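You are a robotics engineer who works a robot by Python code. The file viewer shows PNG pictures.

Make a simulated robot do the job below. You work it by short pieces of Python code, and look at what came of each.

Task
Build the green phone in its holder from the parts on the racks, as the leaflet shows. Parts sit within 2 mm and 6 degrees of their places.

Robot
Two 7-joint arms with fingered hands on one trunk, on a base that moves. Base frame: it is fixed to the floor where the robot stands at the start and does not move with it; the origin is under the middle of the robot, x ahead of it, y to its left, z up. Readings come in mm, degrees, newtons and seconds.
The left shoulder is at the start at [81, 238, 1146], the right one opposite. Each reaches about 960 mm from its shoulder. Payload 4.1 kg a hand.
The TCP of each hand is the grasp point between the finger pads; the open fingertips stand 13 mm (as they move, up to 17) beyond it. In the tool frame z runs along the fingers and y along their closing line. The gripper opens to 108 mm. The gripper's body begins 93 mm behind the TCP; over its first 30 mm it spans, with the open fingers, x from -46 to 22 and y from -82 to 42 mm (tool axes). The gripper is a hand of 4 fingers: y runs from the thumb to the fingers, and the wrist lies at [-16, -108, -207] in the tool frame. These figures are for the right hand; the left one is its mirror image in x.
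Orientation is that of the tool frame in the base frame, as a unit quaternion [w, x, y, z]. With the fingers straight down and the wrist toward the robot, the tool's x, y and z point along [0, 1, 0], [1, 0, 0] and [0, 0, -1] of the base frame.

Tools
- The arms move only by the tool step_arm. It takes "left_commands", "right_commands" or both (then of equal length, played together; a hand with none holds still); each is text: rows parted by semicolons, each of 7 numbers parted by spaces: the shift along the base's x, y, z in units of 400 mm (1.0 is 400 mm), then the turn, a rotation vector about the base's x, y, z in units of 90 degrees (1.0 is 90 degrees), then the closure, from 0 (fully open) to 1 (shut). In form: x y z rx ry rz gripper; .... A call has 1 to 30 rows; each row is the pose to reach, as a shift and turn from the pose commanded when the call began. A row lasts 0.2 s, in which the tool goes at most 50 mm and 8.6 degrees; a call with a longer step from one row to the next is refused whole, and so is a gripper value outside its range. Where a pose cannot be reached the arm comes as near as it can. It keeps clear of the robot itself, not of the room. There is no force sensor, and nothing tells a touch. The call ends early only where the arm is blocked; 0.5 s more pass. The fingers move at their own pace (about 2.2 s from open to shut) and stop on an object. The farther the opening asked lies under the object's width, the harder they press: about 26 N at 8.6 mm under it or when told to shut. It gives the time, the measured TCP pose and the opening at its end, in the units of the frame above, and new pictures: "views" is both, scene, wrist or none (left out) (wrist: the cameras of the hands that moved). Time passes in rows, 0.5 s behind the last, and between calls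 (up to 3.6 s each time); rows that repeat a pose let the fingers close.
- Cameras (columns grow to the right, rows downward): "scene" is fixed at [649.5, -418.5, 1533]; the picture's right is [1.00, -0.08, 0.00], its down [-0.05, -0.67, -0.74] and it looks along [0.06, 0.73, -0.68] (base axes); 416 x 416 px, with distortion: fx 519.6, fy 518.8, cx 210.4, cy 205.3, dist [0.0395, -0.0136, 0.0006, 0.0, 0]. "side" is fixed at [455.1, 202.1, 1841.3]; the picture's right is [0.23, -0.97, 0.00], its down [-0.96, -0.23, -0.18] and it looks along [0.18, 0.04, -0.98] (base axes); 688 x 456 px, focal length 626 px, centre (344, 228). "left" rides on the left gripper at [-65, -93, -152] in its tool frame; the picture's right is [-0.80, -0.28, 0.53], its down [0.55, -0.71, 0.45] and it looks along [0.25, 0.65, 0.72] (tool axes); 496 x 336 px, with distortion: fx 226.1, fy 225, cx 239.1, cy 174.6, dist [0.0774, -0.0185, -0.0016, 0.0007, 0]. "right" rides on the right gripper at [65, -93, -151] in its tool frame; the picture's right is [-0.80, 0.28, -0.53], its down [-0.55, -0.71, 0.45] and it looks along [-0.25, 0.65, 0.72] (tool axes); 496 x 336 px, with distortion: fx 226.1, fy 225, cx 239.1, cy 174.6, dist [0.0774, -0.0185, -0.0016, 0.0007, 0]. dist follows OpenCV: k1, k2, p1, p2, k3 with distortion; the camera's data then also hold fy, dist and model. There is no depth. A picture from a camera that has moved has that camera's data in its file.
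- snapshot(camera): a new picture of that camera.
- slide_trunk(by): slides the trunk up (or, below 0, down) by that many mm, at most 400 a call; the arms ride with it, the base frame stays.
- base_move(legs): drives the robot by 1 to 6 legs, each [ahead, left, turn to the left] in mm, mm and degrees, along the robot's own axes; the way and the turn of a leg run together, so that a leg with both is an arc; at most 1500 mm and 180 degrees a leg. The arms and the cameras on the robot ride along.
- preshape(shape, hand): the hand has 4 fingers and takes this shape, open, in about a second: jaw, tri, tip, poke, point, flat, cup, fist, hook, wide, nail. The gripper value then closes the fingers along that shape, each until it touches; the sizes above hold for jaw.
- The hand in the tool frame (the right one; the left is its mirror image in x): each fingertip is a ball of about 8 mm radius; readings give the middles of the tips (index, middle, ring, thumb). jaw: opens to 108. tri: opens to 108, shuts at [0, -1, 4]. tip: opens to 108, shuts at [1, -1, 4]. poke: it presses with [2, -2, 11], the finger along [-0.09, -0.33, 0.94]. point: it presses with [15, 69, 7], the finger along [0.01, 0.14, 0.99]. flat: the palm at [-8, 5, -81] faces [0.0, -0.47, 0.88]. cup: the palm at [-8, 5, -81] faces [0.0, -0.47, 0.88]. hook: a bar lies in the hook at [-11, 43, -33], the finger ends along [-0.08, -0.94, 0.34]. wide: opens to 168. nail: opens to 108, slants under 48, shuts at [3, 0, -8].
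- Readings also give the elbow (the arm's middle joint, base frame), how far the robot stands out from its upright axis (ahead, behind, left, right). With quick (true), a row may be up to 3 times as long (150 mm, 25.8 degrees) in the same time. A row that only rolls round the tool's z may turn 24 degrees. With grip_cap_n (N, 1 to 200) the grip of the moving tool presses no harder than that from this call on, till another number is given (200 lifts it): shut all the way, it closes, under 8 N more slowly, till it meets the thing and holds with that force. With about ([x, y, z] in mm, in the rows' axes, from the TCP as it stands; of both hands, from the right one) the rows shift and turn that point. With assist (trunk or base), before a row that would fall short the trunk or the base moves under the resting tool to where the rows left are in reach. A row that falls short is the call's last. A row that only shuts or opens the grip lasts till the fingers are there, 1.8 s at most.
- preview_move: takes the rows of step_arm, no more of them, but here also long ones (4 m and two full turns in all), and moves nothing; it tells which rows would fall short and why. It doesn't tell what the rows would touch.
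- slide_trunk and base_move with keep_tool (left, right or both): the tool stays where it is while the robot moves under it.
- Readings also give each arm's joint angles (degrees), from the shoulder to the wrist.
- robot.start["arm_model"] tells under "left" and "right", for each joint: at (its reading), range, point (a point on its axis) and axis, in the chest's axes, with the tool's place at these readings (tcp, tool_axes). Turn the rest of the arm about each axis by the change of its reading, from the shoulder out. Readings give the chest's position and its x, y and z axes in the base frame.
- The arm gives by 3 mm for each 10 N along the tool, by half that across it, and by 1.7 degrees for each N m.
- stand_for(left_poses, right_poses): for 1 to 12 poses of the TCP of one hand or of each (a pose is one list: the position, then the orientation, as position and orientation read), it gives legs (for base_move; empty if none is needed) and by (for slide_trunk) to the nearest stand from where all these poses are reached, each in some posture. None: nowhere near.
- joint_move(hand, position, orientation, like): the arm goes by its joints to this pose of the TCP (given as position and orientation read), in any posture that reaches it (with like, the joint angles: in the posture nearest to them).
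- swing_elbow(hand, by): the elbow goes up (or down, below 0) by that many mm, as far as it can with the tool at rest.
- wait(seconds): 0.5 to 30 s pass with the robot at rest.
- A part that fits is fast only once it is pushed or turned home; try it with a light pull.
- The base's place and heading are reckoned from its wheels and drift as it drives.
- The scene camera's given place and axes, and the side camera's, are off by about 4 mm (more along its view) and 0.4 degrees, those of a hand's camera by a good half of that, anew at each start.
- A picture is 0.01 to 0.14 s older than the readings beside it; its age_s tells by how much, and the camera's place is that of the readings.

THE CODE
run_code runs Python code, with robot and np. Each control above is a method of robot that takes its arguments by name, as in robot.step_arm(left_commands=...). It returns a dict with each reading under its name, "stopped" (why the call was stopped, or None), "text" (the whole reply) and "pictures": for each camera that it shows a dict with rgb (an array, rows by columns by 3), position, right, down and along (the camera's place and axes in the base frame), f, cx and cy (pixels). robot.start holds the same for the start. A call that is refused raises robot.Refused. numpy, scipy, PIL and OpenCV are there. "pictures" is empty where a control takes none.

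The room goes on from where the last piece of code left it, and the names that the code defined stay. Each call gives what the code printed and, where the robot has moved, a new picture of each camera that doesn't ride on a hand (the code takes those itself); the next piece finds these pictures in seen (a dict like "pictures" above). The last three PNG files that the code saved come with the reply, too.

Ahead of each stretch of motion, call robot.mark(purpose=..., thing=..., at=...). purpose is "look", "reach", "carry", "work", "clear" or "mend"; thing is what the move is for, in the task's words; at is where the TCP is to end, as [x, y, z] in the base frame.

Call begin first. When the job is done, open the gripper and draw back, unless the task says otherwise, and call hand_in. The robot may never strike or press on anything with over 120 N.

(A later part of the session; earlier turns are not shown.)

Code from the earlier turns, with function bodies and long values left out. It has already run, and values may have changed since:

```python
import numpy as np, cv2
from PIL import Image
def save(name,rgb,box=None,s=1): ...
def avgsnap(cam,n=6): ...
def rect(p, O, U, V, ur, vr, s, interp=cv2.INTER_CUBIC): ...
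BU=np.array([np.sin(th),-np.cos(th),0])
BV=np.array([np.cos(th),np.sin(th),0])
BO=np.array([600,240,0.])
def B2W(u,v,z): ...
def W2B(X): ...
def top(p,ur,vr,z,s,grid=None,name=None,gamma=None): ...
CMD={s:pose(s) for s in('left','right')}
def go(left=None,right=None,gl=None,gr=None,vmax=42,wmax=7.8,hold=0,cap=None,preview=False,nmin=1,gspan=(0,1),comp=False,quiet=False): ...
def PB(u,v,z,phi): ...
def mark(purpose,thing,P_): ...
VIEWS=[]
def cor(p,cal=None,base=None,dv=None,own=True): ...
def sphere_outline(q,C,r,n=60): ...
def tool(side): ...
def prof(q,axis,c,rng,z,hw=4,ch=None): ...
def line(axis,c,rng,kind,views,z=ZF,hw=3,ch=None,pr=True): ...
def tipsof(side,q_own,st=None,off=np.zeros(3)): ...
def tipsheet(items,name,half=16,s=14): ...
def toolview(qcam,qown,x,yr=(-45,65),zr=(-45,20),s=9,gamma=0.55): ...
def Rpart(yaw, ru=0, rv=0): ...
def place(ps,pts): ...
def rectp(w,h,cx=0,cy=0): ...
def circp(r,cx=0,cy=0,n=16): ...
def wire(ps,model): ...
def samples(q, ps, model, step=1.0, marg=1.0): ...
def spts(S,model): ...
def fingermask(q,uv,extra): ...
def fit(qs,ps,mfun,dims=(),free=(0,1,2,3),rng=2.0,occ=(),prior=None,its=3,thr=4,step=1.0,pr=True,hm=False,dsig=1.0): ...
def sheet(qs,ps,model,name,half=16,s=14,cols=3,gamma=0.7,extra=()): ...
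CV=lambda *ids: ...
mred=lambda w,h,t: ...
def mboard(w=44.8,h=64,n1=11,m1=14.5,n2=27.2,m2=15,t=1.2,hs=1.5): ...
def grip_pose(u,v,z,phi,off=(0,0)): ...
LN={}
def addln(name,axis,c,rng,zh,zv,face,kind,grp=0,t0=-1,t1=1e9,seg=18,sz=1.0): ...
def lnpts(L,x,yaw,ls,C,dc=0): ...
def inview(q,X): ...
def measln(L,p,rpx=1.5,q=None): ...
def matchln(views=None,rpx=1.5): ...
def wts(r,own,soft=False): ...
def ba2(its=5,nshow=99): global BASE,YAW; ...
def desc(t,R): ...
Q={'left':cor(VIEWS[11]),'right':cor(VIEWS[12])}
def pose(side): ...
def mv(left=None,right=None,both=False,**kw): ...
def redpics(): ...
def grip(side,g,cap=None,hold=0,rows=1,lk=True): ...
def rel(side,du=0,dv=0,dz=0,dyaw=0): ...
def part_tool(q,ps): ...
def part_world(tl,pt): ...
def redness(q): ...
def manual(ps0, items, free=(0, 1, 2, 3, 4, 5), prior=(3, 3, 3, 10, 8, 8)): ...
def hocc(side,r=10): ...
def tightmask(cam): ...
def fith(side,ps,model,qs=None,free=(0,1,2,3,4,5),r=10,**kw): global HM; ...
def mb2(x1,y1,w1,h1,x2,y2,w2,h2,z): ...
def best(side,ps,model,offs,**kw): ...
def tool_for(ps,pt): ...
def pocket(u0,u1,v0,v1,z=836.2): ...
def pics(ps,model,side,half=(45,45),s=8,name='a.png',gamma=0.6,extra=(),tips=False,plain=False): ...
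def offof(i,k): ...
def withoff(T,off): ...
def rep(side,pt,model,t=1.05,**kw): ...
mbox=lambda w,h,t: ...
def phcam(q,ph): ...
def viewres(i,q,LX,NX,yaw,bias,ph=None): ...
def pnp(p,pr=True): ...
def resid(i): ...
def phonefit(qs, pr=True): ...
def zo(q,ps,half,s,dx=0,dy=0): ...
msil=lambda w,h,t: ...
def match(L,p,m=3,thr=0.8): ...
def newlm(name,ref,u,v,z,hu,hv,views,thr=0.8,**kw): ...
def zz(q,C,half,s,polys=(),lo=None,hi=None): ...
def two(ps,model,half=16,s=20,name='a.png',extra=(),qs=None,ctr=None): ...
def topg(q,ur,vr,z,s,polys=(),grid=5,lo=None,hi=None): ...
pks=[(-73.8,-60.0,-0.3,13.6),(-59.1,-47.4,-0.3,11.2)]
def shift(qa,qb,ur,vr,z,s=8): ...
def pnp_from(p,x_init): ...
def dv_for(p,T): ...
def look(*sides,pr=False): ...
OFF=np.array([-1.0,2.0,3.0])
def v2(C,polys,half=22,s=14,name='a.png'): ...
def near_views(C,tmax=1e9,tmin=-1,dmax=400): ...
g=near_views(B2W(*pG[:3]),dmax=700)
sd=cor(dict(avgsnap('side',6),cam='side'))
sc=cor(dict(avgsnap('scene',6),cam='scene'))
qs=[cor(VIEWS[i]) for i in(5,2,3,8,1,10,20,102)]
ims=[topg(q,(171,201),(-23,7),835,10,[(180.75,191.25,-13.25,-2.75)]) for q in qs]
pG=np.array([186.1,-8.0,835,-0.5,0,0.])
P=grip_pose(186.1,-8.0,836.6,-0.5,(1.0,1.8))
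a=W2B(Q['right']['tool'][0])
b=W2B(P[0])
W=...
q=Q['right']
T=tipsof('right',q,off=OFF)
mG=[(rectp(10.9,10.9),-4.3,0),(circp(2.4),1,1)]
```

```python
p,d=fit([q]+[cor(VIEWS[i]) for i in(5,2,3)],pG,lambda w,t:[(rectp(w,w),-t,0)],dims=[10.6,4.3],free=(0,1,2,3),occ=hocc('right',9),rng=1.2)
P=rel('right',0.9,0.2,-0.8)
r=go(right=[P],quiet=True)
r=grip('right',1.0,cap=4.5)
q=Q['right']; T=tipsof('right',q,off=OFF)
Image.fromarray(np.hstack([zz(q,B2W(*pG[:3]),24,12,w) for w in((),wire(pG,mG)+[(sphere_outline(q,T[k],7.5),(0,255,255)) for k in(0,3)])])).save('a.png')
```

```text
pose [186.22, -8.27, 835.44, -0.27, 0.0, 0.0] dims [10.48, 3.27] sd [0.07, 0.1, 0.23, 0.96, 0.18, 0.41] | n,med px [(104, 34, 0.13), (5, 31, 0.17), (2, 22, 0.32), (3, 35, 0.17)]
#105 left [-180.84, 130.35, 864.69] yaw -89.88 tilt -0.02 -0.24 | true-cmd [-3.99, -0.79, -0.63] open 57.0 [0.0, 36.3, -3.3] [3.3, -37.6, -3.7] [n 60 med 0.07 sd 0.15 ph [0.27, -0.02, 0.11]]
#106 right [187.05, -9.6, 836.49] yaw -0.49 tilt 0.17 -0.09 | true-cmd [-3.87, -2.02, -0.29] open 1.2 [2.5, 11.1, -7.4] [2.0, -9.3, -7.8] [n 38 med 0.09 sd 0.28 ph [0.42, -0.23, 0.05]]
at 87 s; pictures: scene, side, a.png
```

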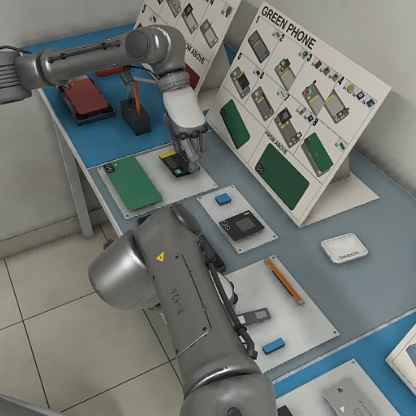

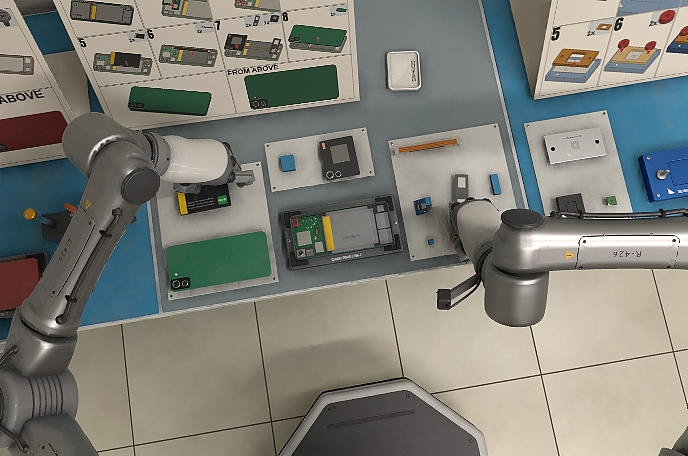

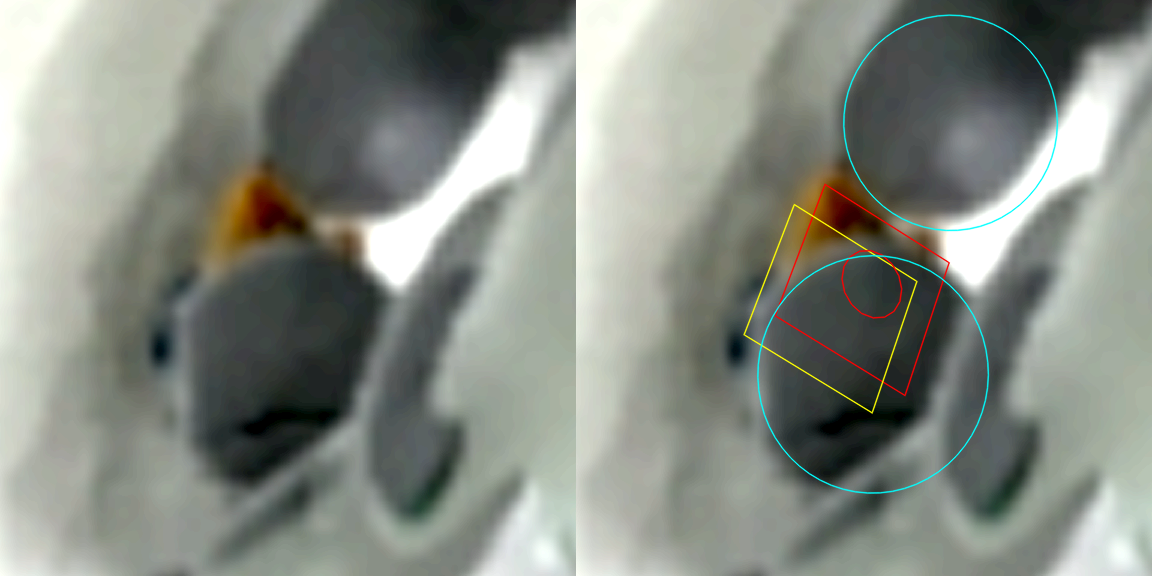

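```python
mark('carry','gold camera',B2W(-52.5,2.5,846.5))
r=mv(right=[rel('right',0,0,22)],vmax=8,comp=False)
q=Q['right']; T=tipsof('right',q,off=OFF)
t,R=q['tool']; ps1=np.r_[W2B(t+R@[1.2,3,1.5]),-0.5,0,0]
mG=[(rectp(10.6,10.6),-4.2,0),(circp(2.4),1,1)]
Image.fromarray(np.hstack([zz(q,B2W(*ps1[:3]),24,12,w) for w in((),wire(ps1,mG)+[(sphere_outline(q,T[k],7.5),(0,255,255)) for k in(0,3)])])).save('a.png')
```

```text
#107 right [187.74, -8.71, 858.13] yaw -0.50 tilt 0.16 -0.08 | true-cmd [-3.19, -1.13, -0.65] open 1.2 [2.5, 11.1, -7.4] [2.0, -9.3, -7.8] [n 41 med 0.08 sd 0.26 ph [0.45, -0.26, 0.03]]
at 89 s; pictures: scene, side, a.png
```

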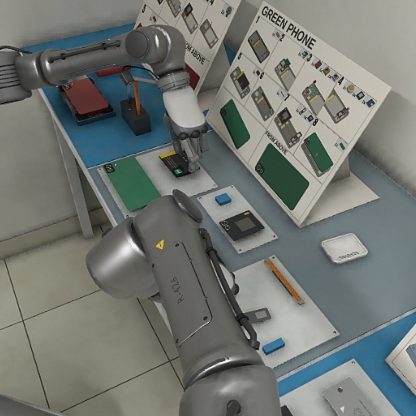

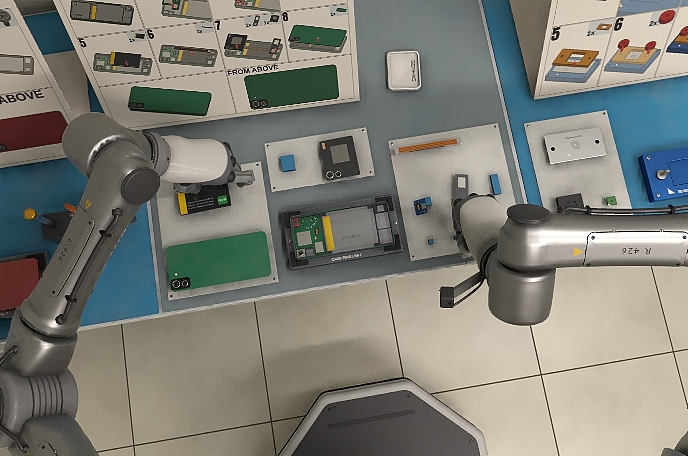

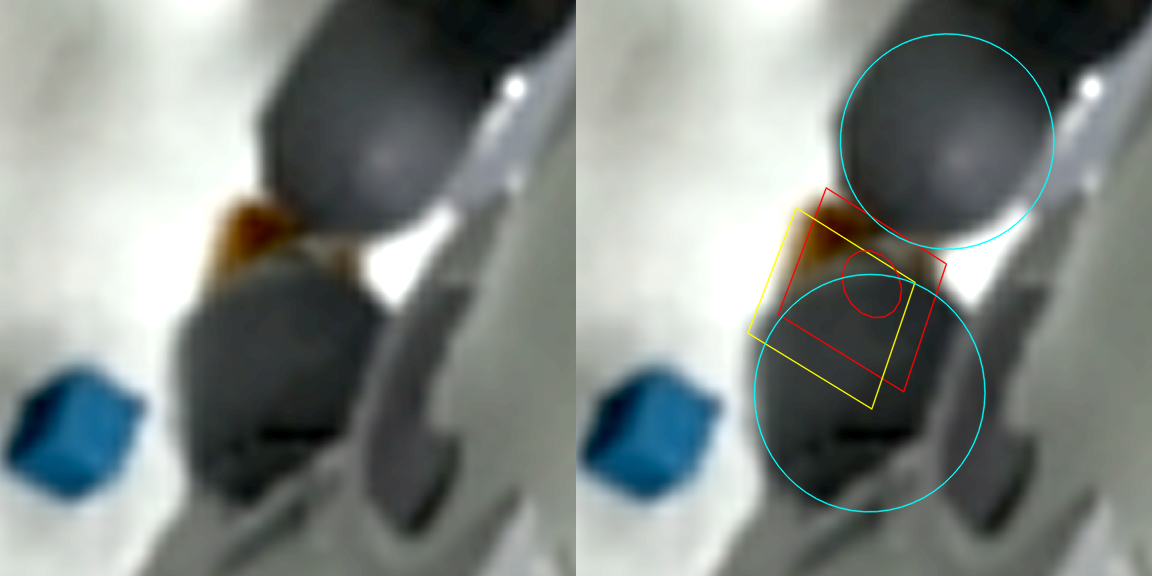

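```python
a,b=cor(VIEWS[77]),cor(VIEWS[105])
def shift(qa,qb,ur,vr,z,s=16):
    A=rect(qa,BO+[0,0,z],BU,BV,ur,vr,s).astype(np.float32); m=2
    B=rect(qb,BO+[0,0,z],BU,BV,(ur[0]-m,ur[1]+m),(vr[0]-m,vr[1]+m),s).astype(np.float32)
    c=cv2.matchTemplate(B,A,cv2.TM_CCOEFF_NORMED); y,x=np.unravel_index(c.argmax(),c.shape)
    return [round(float(x/s-m),2),round(float(-(y/s-m)),2),round(float(c.max()),2)]
print('red',shift(a,b,(-72,-55),(48,64),839),'shield',shift(a,b,(-70,-44),(17,46),838.5),'sh2',shift(a,b,(-47,-28),(0,24),838.5),'gold',shift(a,b,(-55,-44),(-3,14),836.5),'tape',shift(a,b,(-28,-8),(-4,10),836.5),'right',shift(a,b,(55,85),(-2,66),836.5))
print('block',shift(a,b,(-90,-78),(45,80),837),'screw',shift(a,b,(-95,-84),(26,38),833),'txt',shift(a,b,(-30,10),(-18,-6),833))
ims=[topg(cor(VIEWS[i]),(-82,-42),(-10,22),836.5,16,pks) for i in(77,105,103,101)]
Image.fromarray(np.vstack([np.hstack(ims[:2]),np.hstack(ims[2:])])).save('a.png')
```

```text
red [0.0, -0.31, 0.77] shield [0.0, -0.25, 1.0] sh2 [0.0, -0.19, 0.99] gold [0.06, -0.25, 0.99] tape [-0.06, -0.06, 0.99] right [-0.12, 0.25, 0.96]
block [0.06, -0.19, 1.0] screw [0.19, -0.12, 1.0] txt [0.06, -0.06, 1.0]
at 89 s; pictures: a.png
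```

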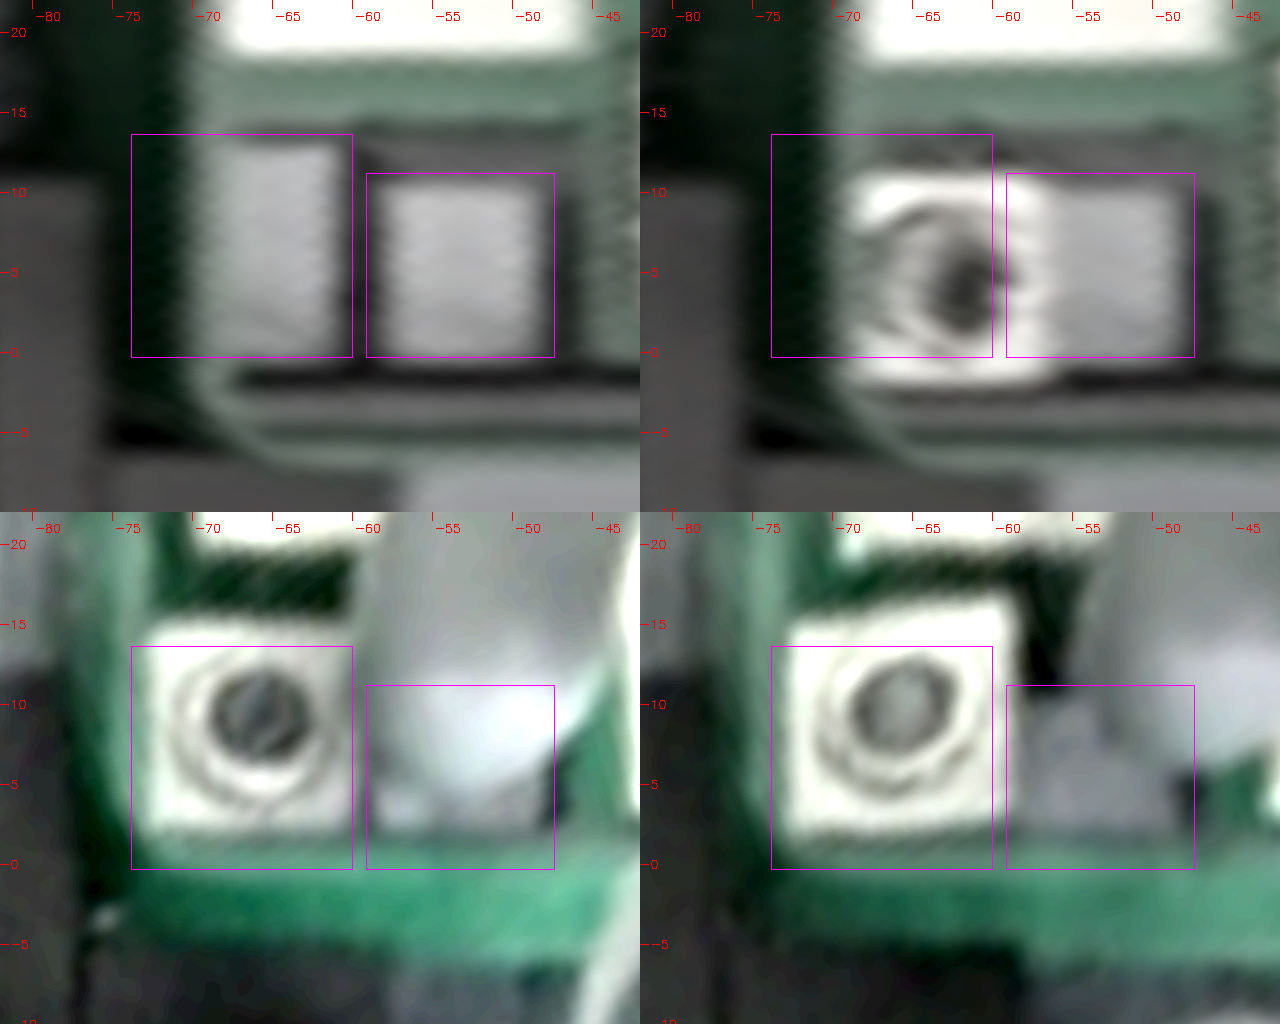

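```python
def cmd_for(T,off):  # command that should give true pose T, with true-cmd = off (bench axes)
    return (T[0]-off[0]*BU-off[1]*BV-np.array([0,0,off[2]]),T[1])
def rotcomp(side,T): return (T[0],CMD[side][1]@Q[side]['tool'][1].T@T[1])
ptG=(np.array([1.3,3.0,1.5]),Q['right']['tool'][1].T@Rpart(2.5,0,0))
T1=tool_for([-53.5,5.2,849.5,0,0,0],ptG); b=W2B(T1[0]); a=W2B(Q['right']['tool'][0])
W=[PB(a[0]-30,a[1]+2,868,-0.8),PB(65,-3,874,-2),PB(b[0]+25,b[1],868,-3),PB(b[0]+4,b[1],861,-3),PB(b[0],b[1],856,-3),T1]
W=[rotcomp('right',cmd_for(w,(-3.5,-2.0,-0.8))) for w in W]
r=mv(right=W,vmax=32,both=True,comp=False)
psG=part_world(Q['right']['tool'],ptG); print(psG.round(2))
two(psG,mG)
```

```text
#108 left [-181.0, 130.72, 864.37] yaw -89.91 tilt -0.13 -0.29 | true-cmd [-4.16, -0.42, -0.95] open 57.0 [0.0, 36.3, -3.3] [3.3, -37.6, -3.7] [n 44 med 0.06 sd 0.16 ph [0.31, -0.15, 0.06]]
#109 right [-52.32, 2.63, 850.37] yaw -2.88 tilt 0.08 0.02 | true-cmd [-3.45, -1.5, -1.42] open 1.1 [2.5, 11.1, -7.4] [2.0, -9.3, -7.8] [n 51 med 0.06 sd 0.22 ph [0.4, -0.15, 0.05]]
[-53.5   5.7 848.9   0.1  -0.1   0.1]
at 92 s; pictures: scene, side, a.png
```

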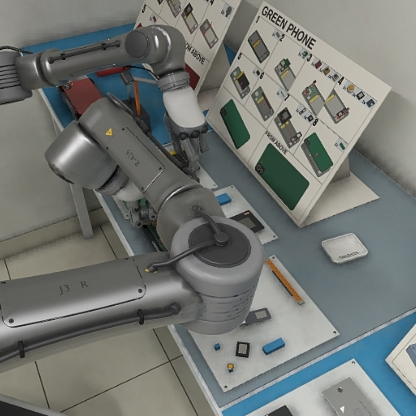

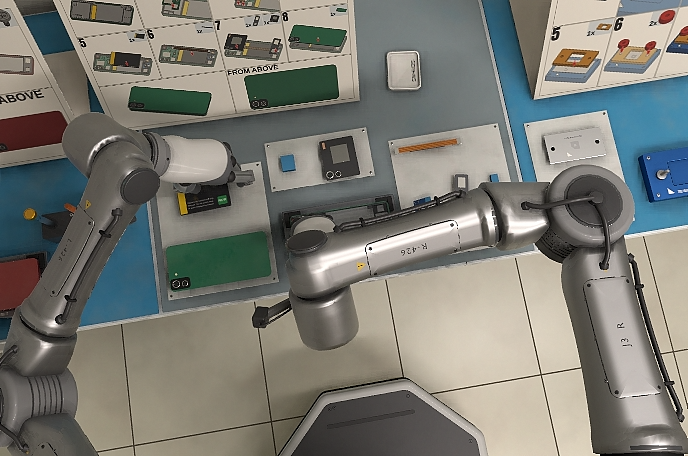

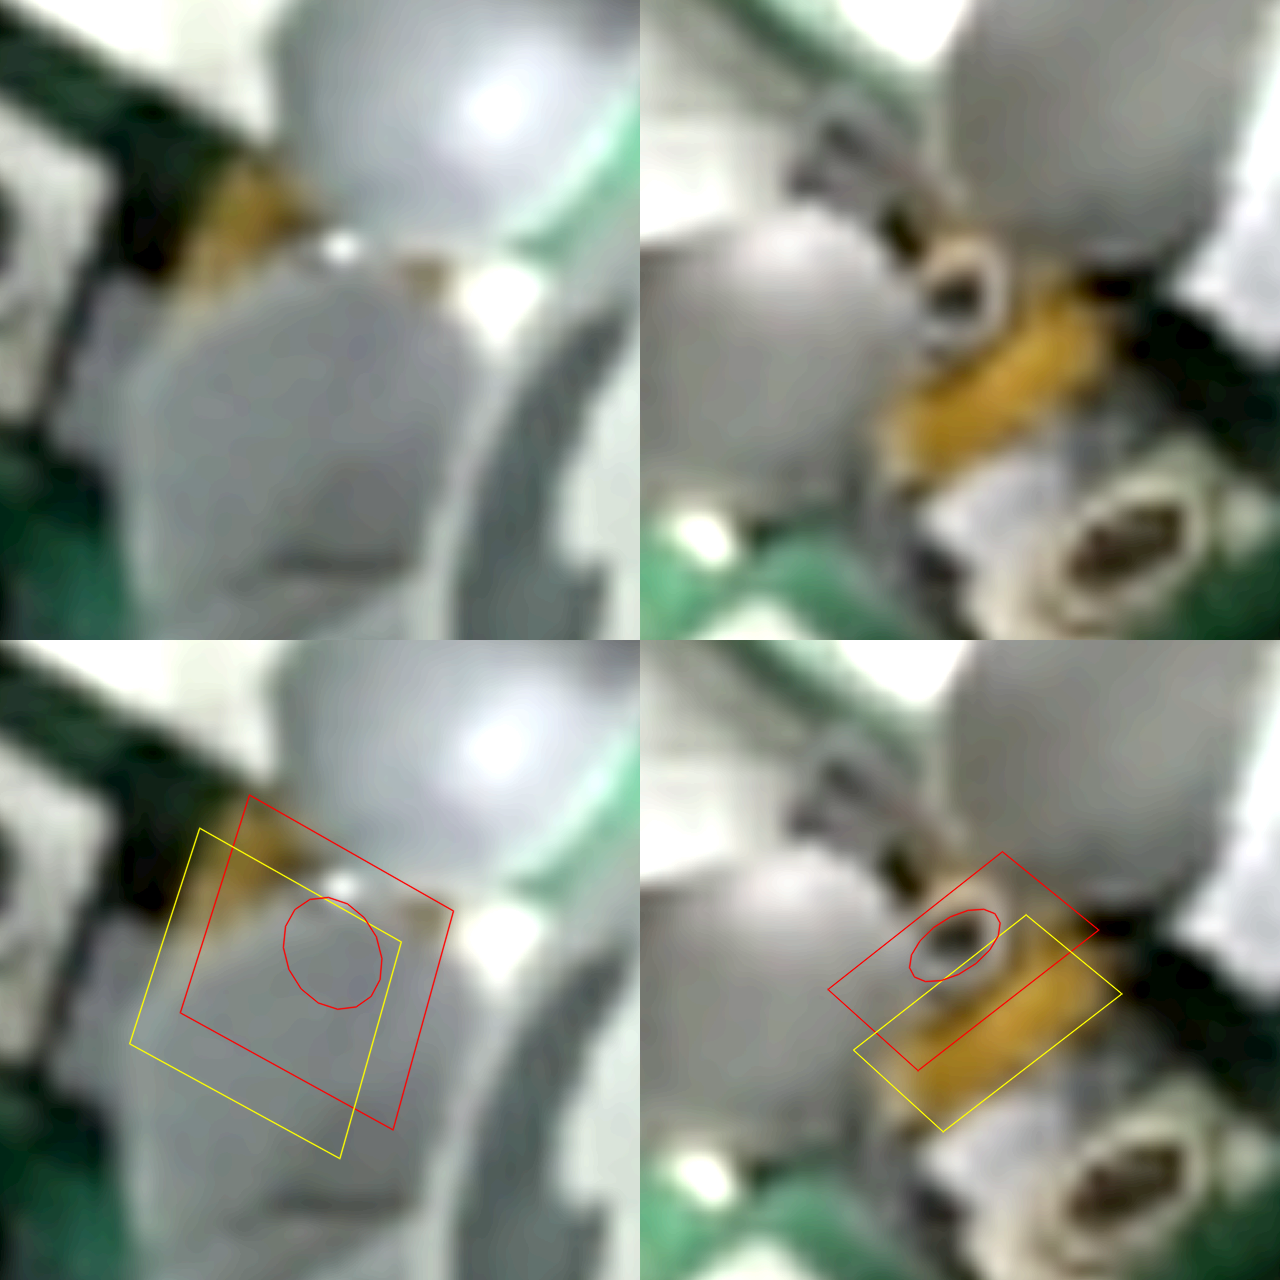

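```python
def chan(q,f):
    g=f(q['rgb'].astype(float)); q2=dict(q); q2['rgb']=np.repeat(np.clip(g,0,255)[...,None],3,2).astype(np.uint8); return q2
yel=lambda I:2.0*(I[...,0]-I[...,2])+30
R_,L_=Q['right'],Q['left']
zr=zo(R_,psG,(16,16),20); zl=zo(L_,psG,(16,16),20,dx=640)
h,tk,lz=5.25,3.8,1.2
items=[(R_,[-h,h,0],zr(255,150)),(R_,[[-h,h,-tk],[-h,-h,-tk]],zr(205,205)),(R_,[[-h,h,-tk],[-h,-h,-tk]],zr(162,320)),(R_,[h,h,0],zr(455,262)),
       (L_,[0,0,lz],zl(955,297)),(L_,[[-h,h,-tk],[-h,-h,-tk]],zl(945,478)),(L_,[[-h,h,-tk],[-h,-h,-tk]],zl(1090,380)),(L_,[[-h,-h,0],[-h,-h,-tk]],zl(1100,320)),(L_,[[-h,h,-tk],[h,h,-tk]],zl(885,465))]
p=manual(psG,items)
mG=[(rectp(10.5,10.5),-3.8,0),(circp(2.4),1.2,1.2)]
two(p,mG,ctr=psG,qs=[chan(R_,yel),chan(L_,yel)])
print(np.array([W2B(x) for x in place(p,[[-h,h,-tk],[h,h,-tk],[h,-h,-tk],[-h,-h,-tk]])]).round(1))
```

```text
manual [-53.28, 6.06, 848.54, 0.91, 6.12, -0.39] res [0.1, 0.1, 0.4, 0.1, 0.6, 0.0, -0.7, 1.5, -0.1, 0.1, 0.5, 1.7]
[[-58.6  11.6 845.3]
 [-48.1  11.8 845.4]
 [-47.9   1.3 844.3]
 [-58.4   1.2 844.2]]
at 92 s; pictures: a.png
```

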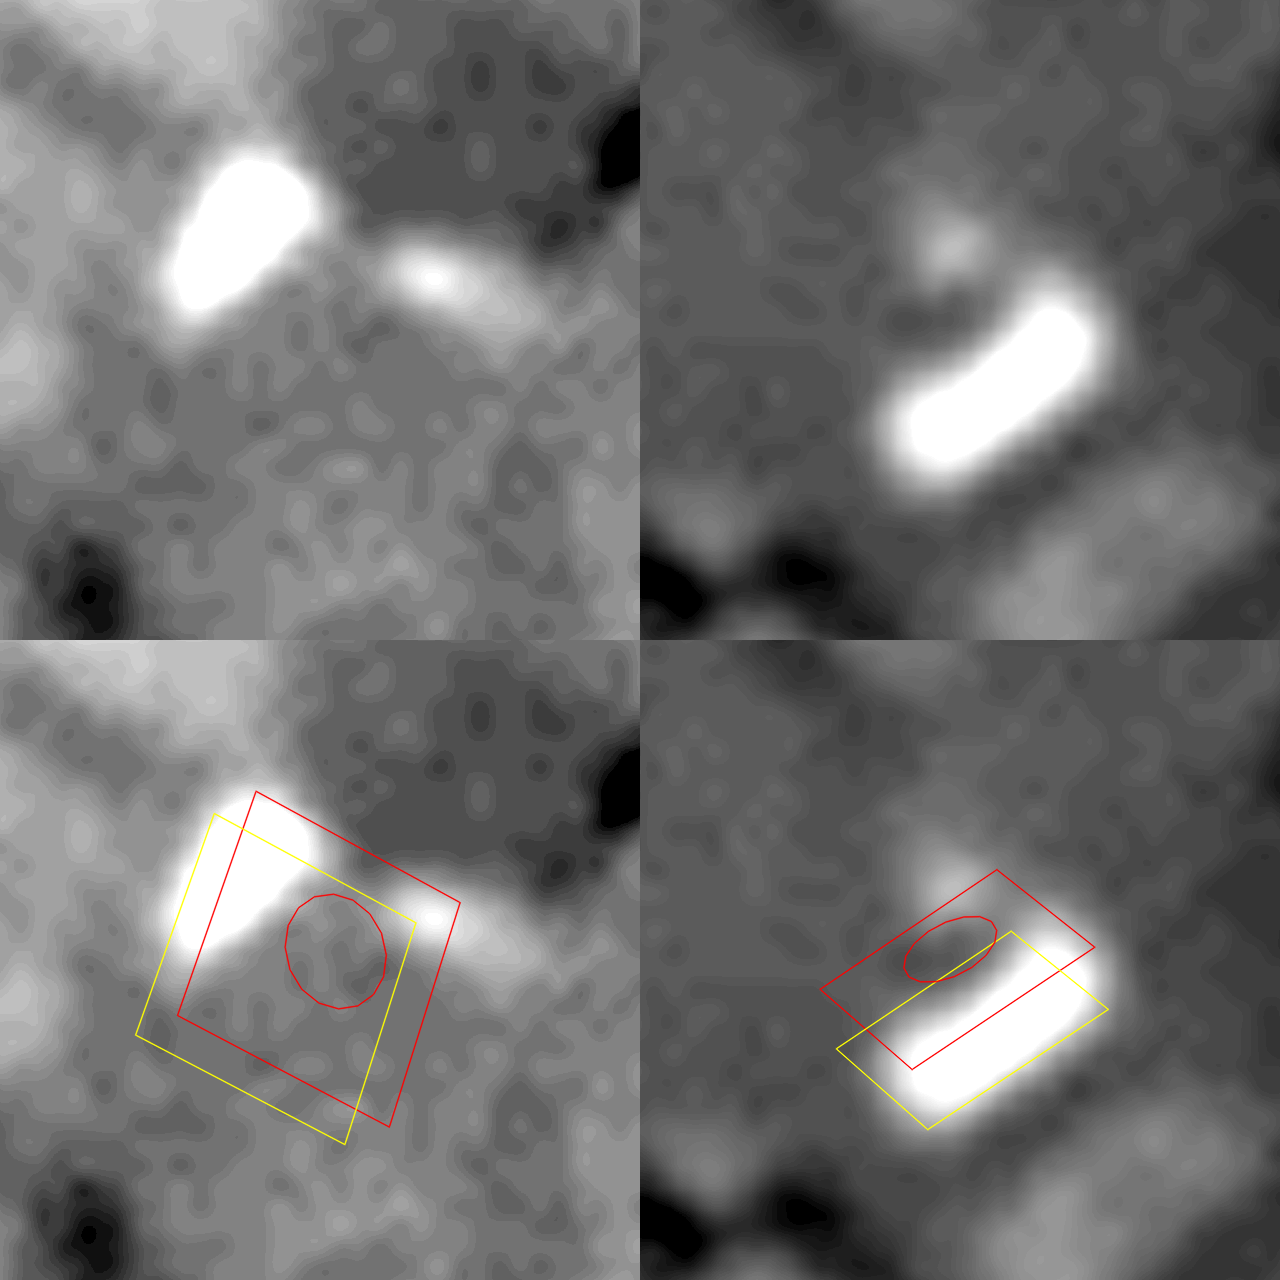

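```python
pG=np.array([-53.3,5.95,848.6,0.7,3.5,0]); ptG=part_tool(Q['right'],pG)
r=mv(right=[rel('right',-0.3,-0.6,-3.5)],comp=False,both=True,vmax=3,nmin=2)
psG=part_world(Q['right']['tool'],ptG); print(psG.round(2))
two(psG,mG,extra=[pocket(-59.2,-47.8,-0.55,10.85,838)])
print(np.array([W2B(x) for x in place(psG,[[-h,h,-tk],[h,h,-tk],[h,-h,-tk],[-h,-h,-tk]])]).round(1))
```

```text
#110 left [-180.88, 130.75, 864.45] yaw -89.92 tilt -0.10 -0.27 | true-cmd [-4.03, -0.38, -0.87] open 57.0 [0.0, 36.3, -3.3] [3.3, -37.6, -3.7] [n 44 med 0.08 sd 0.16 ph [0.31, -0.15, 0.06]]
#111 right [-52.74, 1.22, 847.74] yaw -2.89 tilt 0.11 0.05 | true-cmd [-3.58, -2.31, -0.55] open 1.1 [2.5, 11.1, -7.4] [2.0, -9.3, -7.8] [n 52 med 0.05 sd 0.22 ph [0.4, -0.15, 0.05]]
[-53.7   4.5 846.    0.7   3.5   0. ]
[[-59.    9.9 842.5]
 [-48.5  10.1 842.5]
 [-48.4  -0.4 841.9]
 [-58.9  -0.5 841.9]]
at 93 s; pictures: scene, side, a.png
```

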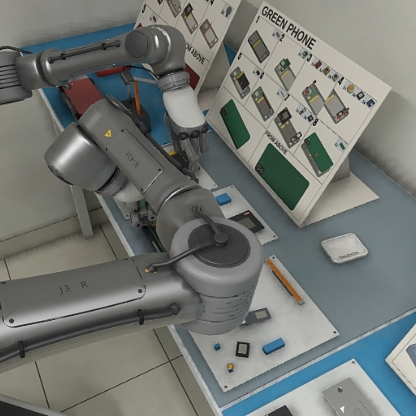

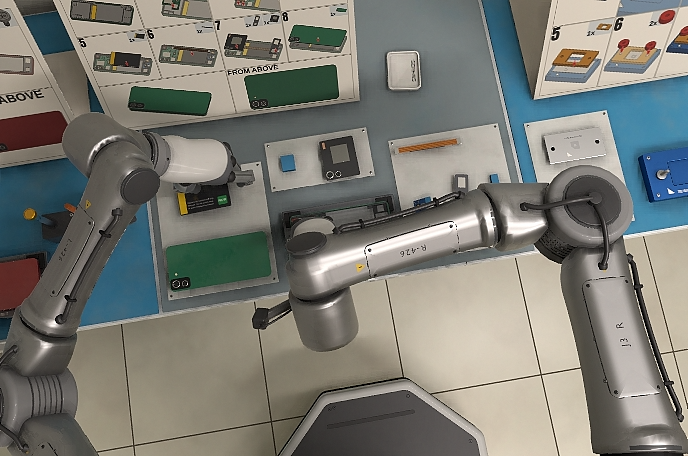

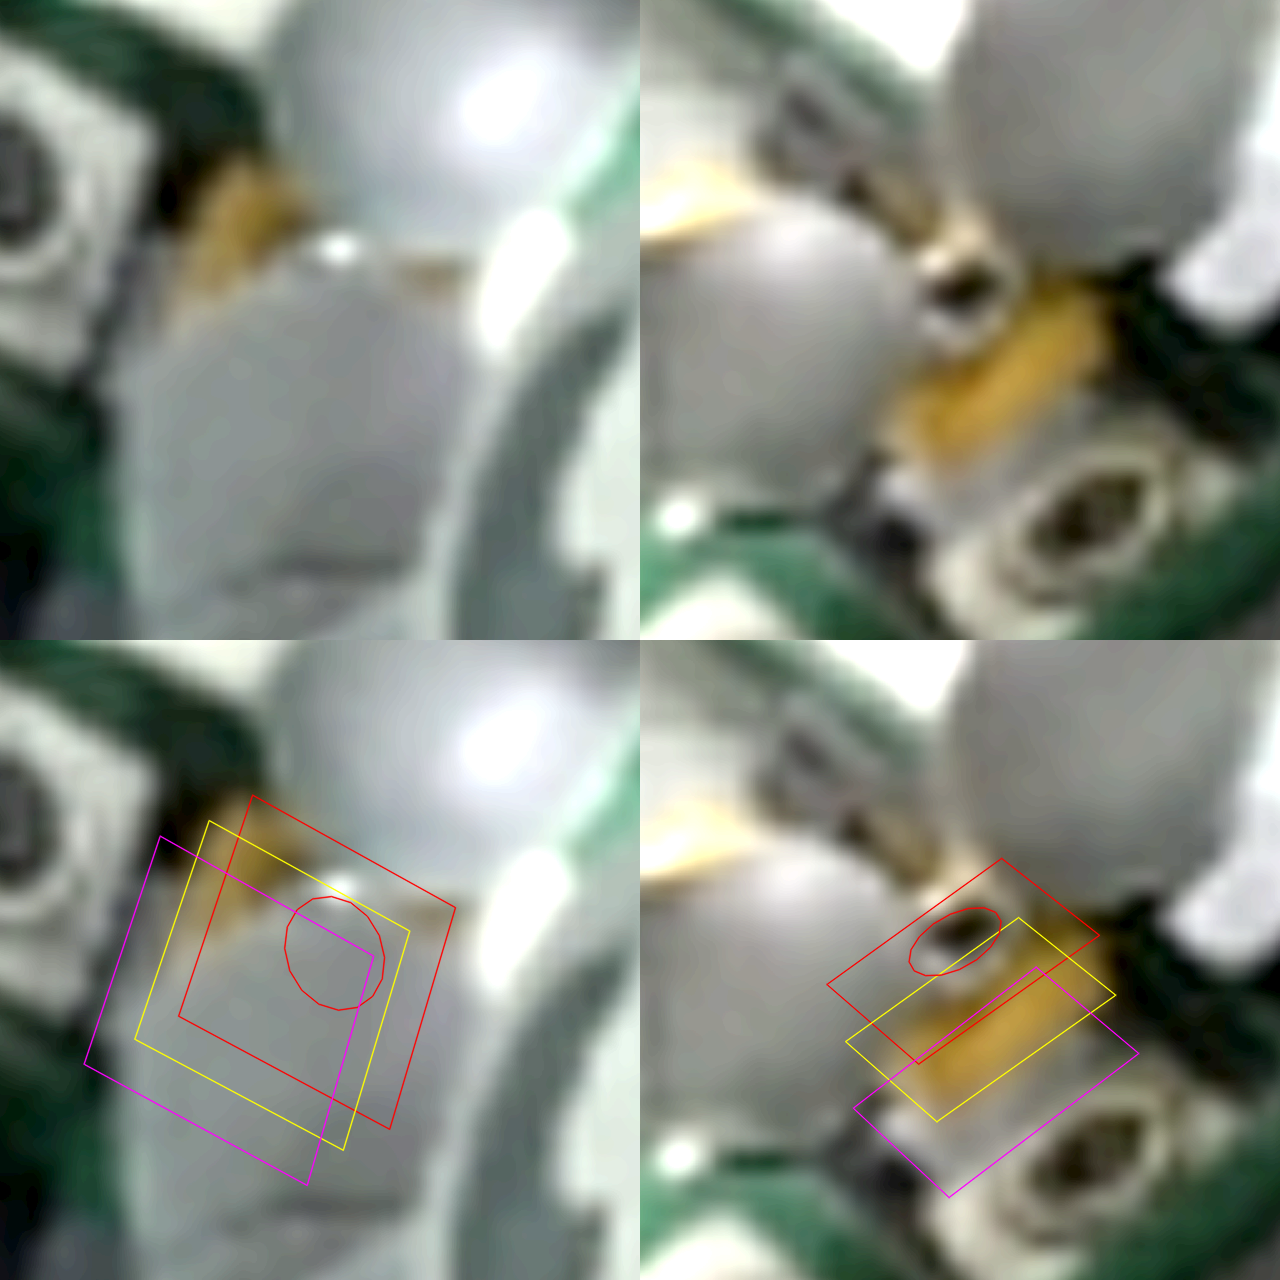

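```python
r=mv(right=[rel('right',0.2,0.6,-1.3)],comp=False,both=True,vmax=3,nmin=1)
psG=part_world(Q['right']['tool'],ptG); print(psG.round(2))
two(psG,mG,extra=[pocket(-59.2,-47.8,-0.55,10.85,838)])
print(np.array([W2B(x) for x in place(psG,[[-h,h,-tk],[h,h,-tk],[h,-h,-tk],[-h,-h,-tk]])]).round(1))
```

```text
#112 left [-180.97, 130.53, 864.64] yaw -89.90 tilt -0.08 -0.26 | true-cmd [-4.12, -0.6, -0.69] open 57.0 [0.0, 36.3, -3.3] [3.3, -37.6, -3.7] [n 45 med 0.08 sd 0.15 ph [0.31, -0.15, 0.06]]
#113 right [-52.15, 1.09, 846.09] yaw -2.88 tilt 0.13 0.08 | true-cmd [-3.19, -3.04, -0.91] open 1.1 [2.4, 11.9, -6.9] [2.0, -9.3, -7.8] [n 51 med 0.05 sd 0.21 ph [0.4, -0.15, 0.05]]
[-53.1   4.4 844.3   0.7   3.5   0.1]
[[-58.5   9.8 840.9]
 [-48.    9.9 840.9]
 [-47.8  -0.5 840.2]
 [-58.3  -0.7 840.2]]
at 94 s; pictures: scene, side, a.png
```

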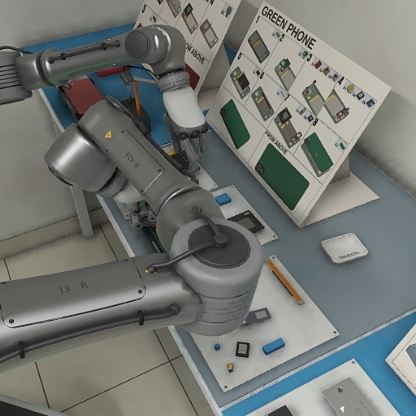

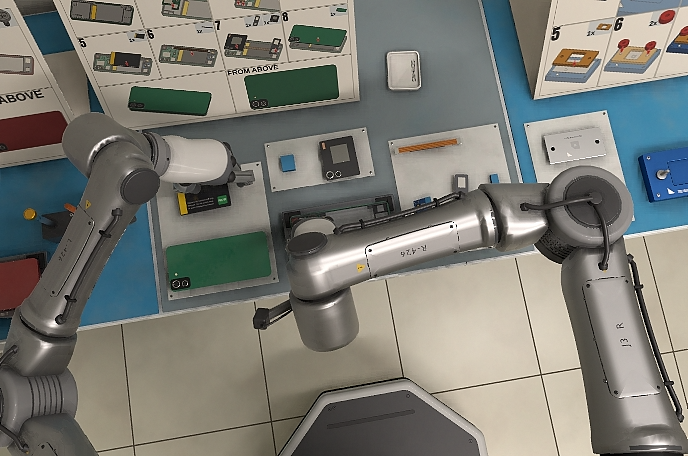

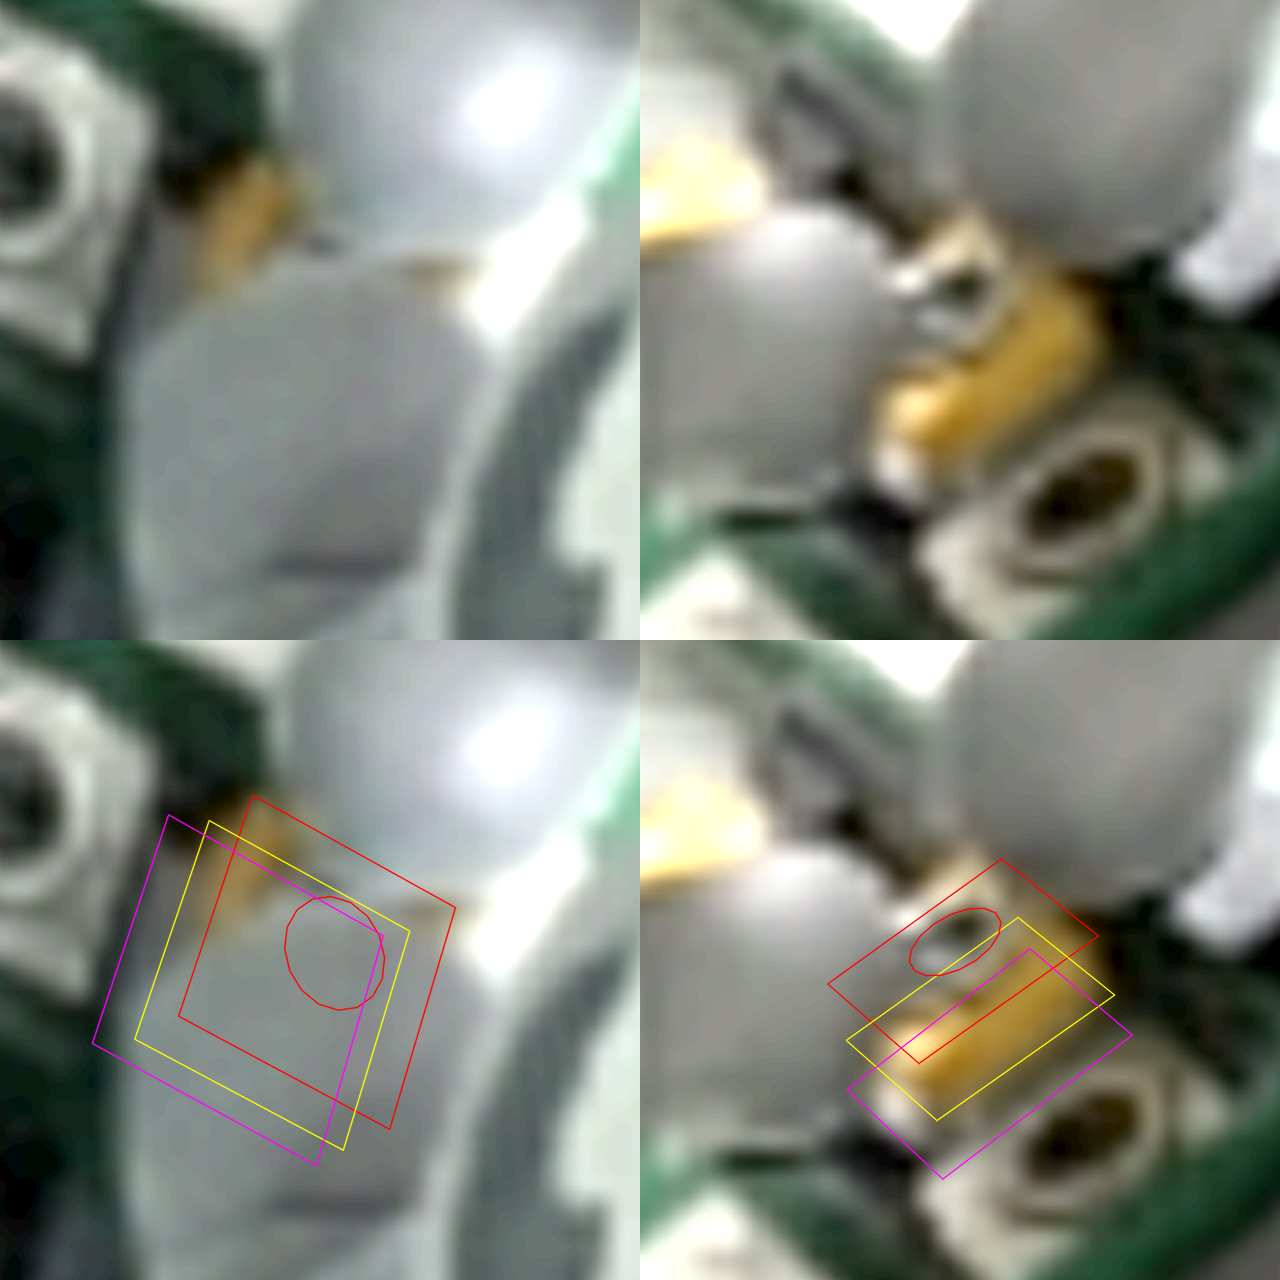

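```python
psG=psG+np.array([0.35,0.2,0.4,0,0,0]); ptG=part_tool(Q['right'],psG)
r=mv(right=[rel('right',-0.6,0.3,0)],comp=False,both=True,vmax=3,nmin=1)
psG=part_world(Q['right']['tool'],ptG); print(psG.round(2))
two(psG,mG,extra=[pocket(-59.2,-47.8,-0.55,10.85,838)])
print(np.array([W2B(x) for x in place(psG,[[-h,h,-tk],[h,h,-tk],[h,-h,-tk],[-h,-h,-tk]])]).round(1))
```

```text
#114 left [-180.95, 130.64, 864.47] yaw -89.91 tilt -0.10 -0.27 | true-cmd [-4.1, -0.49, -0.86] open 57.0 [0.0, 36.3, -3.3] [3.3, -37.6, -3.7] [n 44 med 0.08 sd 0.15 ph [0.33, -0.15, 0.06]]
#115 right [-52.12, 1.39, 845.93] yaw -2.90 tilt 0.04 0.02 | true-cmd [-2.56, -3.04, -1.06] open 1.2 [2.0, 12.4, -5.9] [1.4, -7.8, -7.8] [n 51 med 0.06 sd 0.23 ph [0.4, -0.15, 0.05]]
[-52.8   4.9 844.6   0.7   3.5  -0. ]
[[-58.1  10.3 841.1]
 [-47.6  10.4 841.1]
 [-47.4  -0.  840.5]
 [-57.9  -0.2 840.4]]
at 94 s; pictures: scene, side, a.png
```

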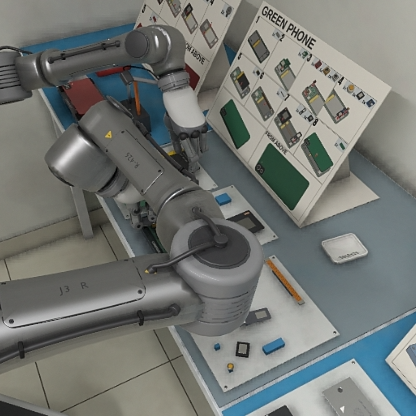

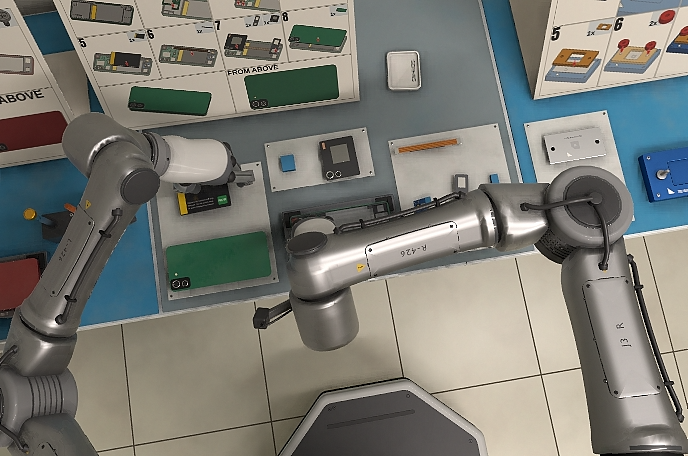

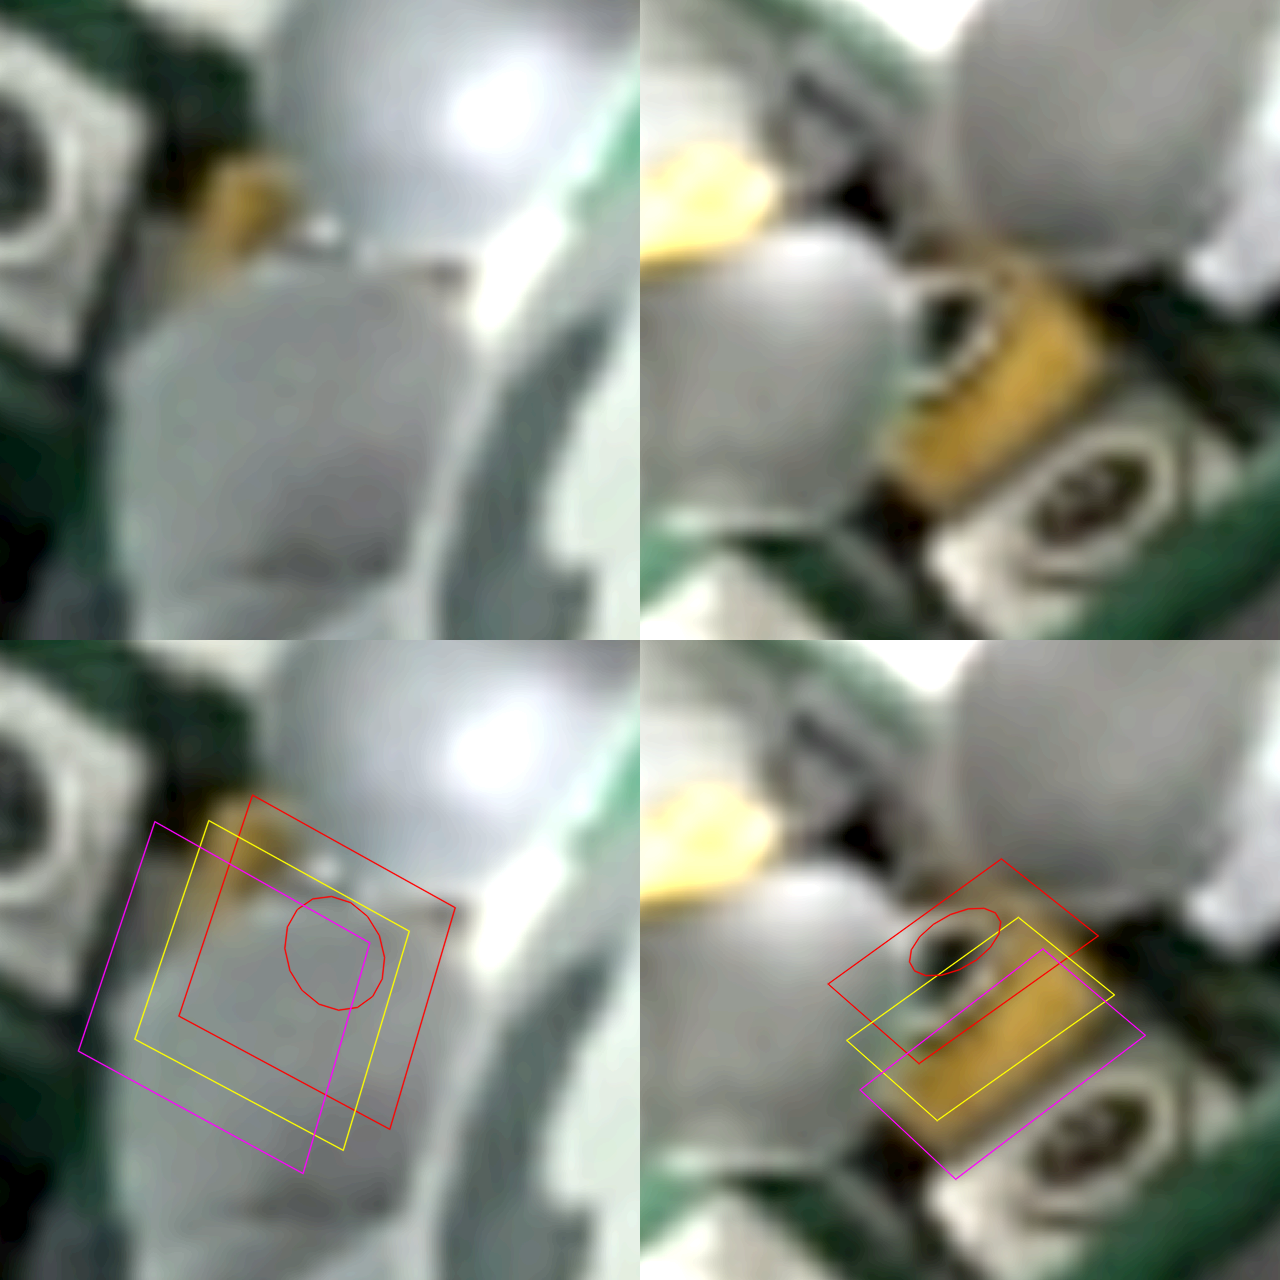

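```python
R_,L_=Q['right'],Q['left']
zr=zo(R_,psG,(16,16),20); zl=zo(L_,psG,(16,16),20,dx=640)
items=[(R_,[-h,h,0],zr(245,150)),(R_,[[-h,h,-tk],[-h,-h,-tk]],zr(200,195)),(R_,[[-h,h,-tk],[-h,-h,-tk]],zr(160,300)),(R_,[h,h,0],zr(462,262)),
       (L_,[0,0,lz],zl(948,325)),(L_,[[-h,h,-tk],[-h,-h,-tk]],zl(955,500)),(L_,[[-h,h,-tk],[-h,-h,-tk]],zl(1090,385)),(L_,[[-h,-h,0],[-h,-h,-tk]],zl(1098,325)),(L_,[[-h,-h,0],[h,-h,0]],zl(1050,270)),(L_,[[-h,h,-tk],[h,h,-tk]],zl(895,485))]
p=manual(psG,items)
two(p,mG,ctr=psG,extra=[pocket(-59.2,-47.8,-0.55,10.85,838)])
print(np.array([W2B(x) for x in place(p,[[-h,h,-tk],[h,h,-tk],[h,-h,-tk],[-h,-h,-tk]])]).round(1))
pS2,d=fit([R_,L_],[-67.3,6.2,840.3,0,0,0],lambda:[(rectp(12.95,12.95),0,0)],free=(0,1,2,3),occ=hocc('right',9),rng=1.2)
```

```text
manual [-52.91, 5.57, 843.8, -1.73, 0.58, -6.46] res [-0.6, 0.1, -0.1, -0.3, -1.2, -0.0, 0.1, -0.1, -1.6, 0.8, 1.1, -1.4, 1.9]
[[-57.5  11.  839.5]
 [-47.1  10.7 840.7]
 [-47.4   0.2 840.5]
 [-57.8   0.5 839.4]]
pose [-67.45, 6.25, 839.95, -0.04, 0.0, 0.0] dims [] sd [0.08, 0.08, 0.13, 0.79] | n,med px [(115, 44, 0.13), (114, 31, 0.27)]
at 94 s; pictures: a.png
```

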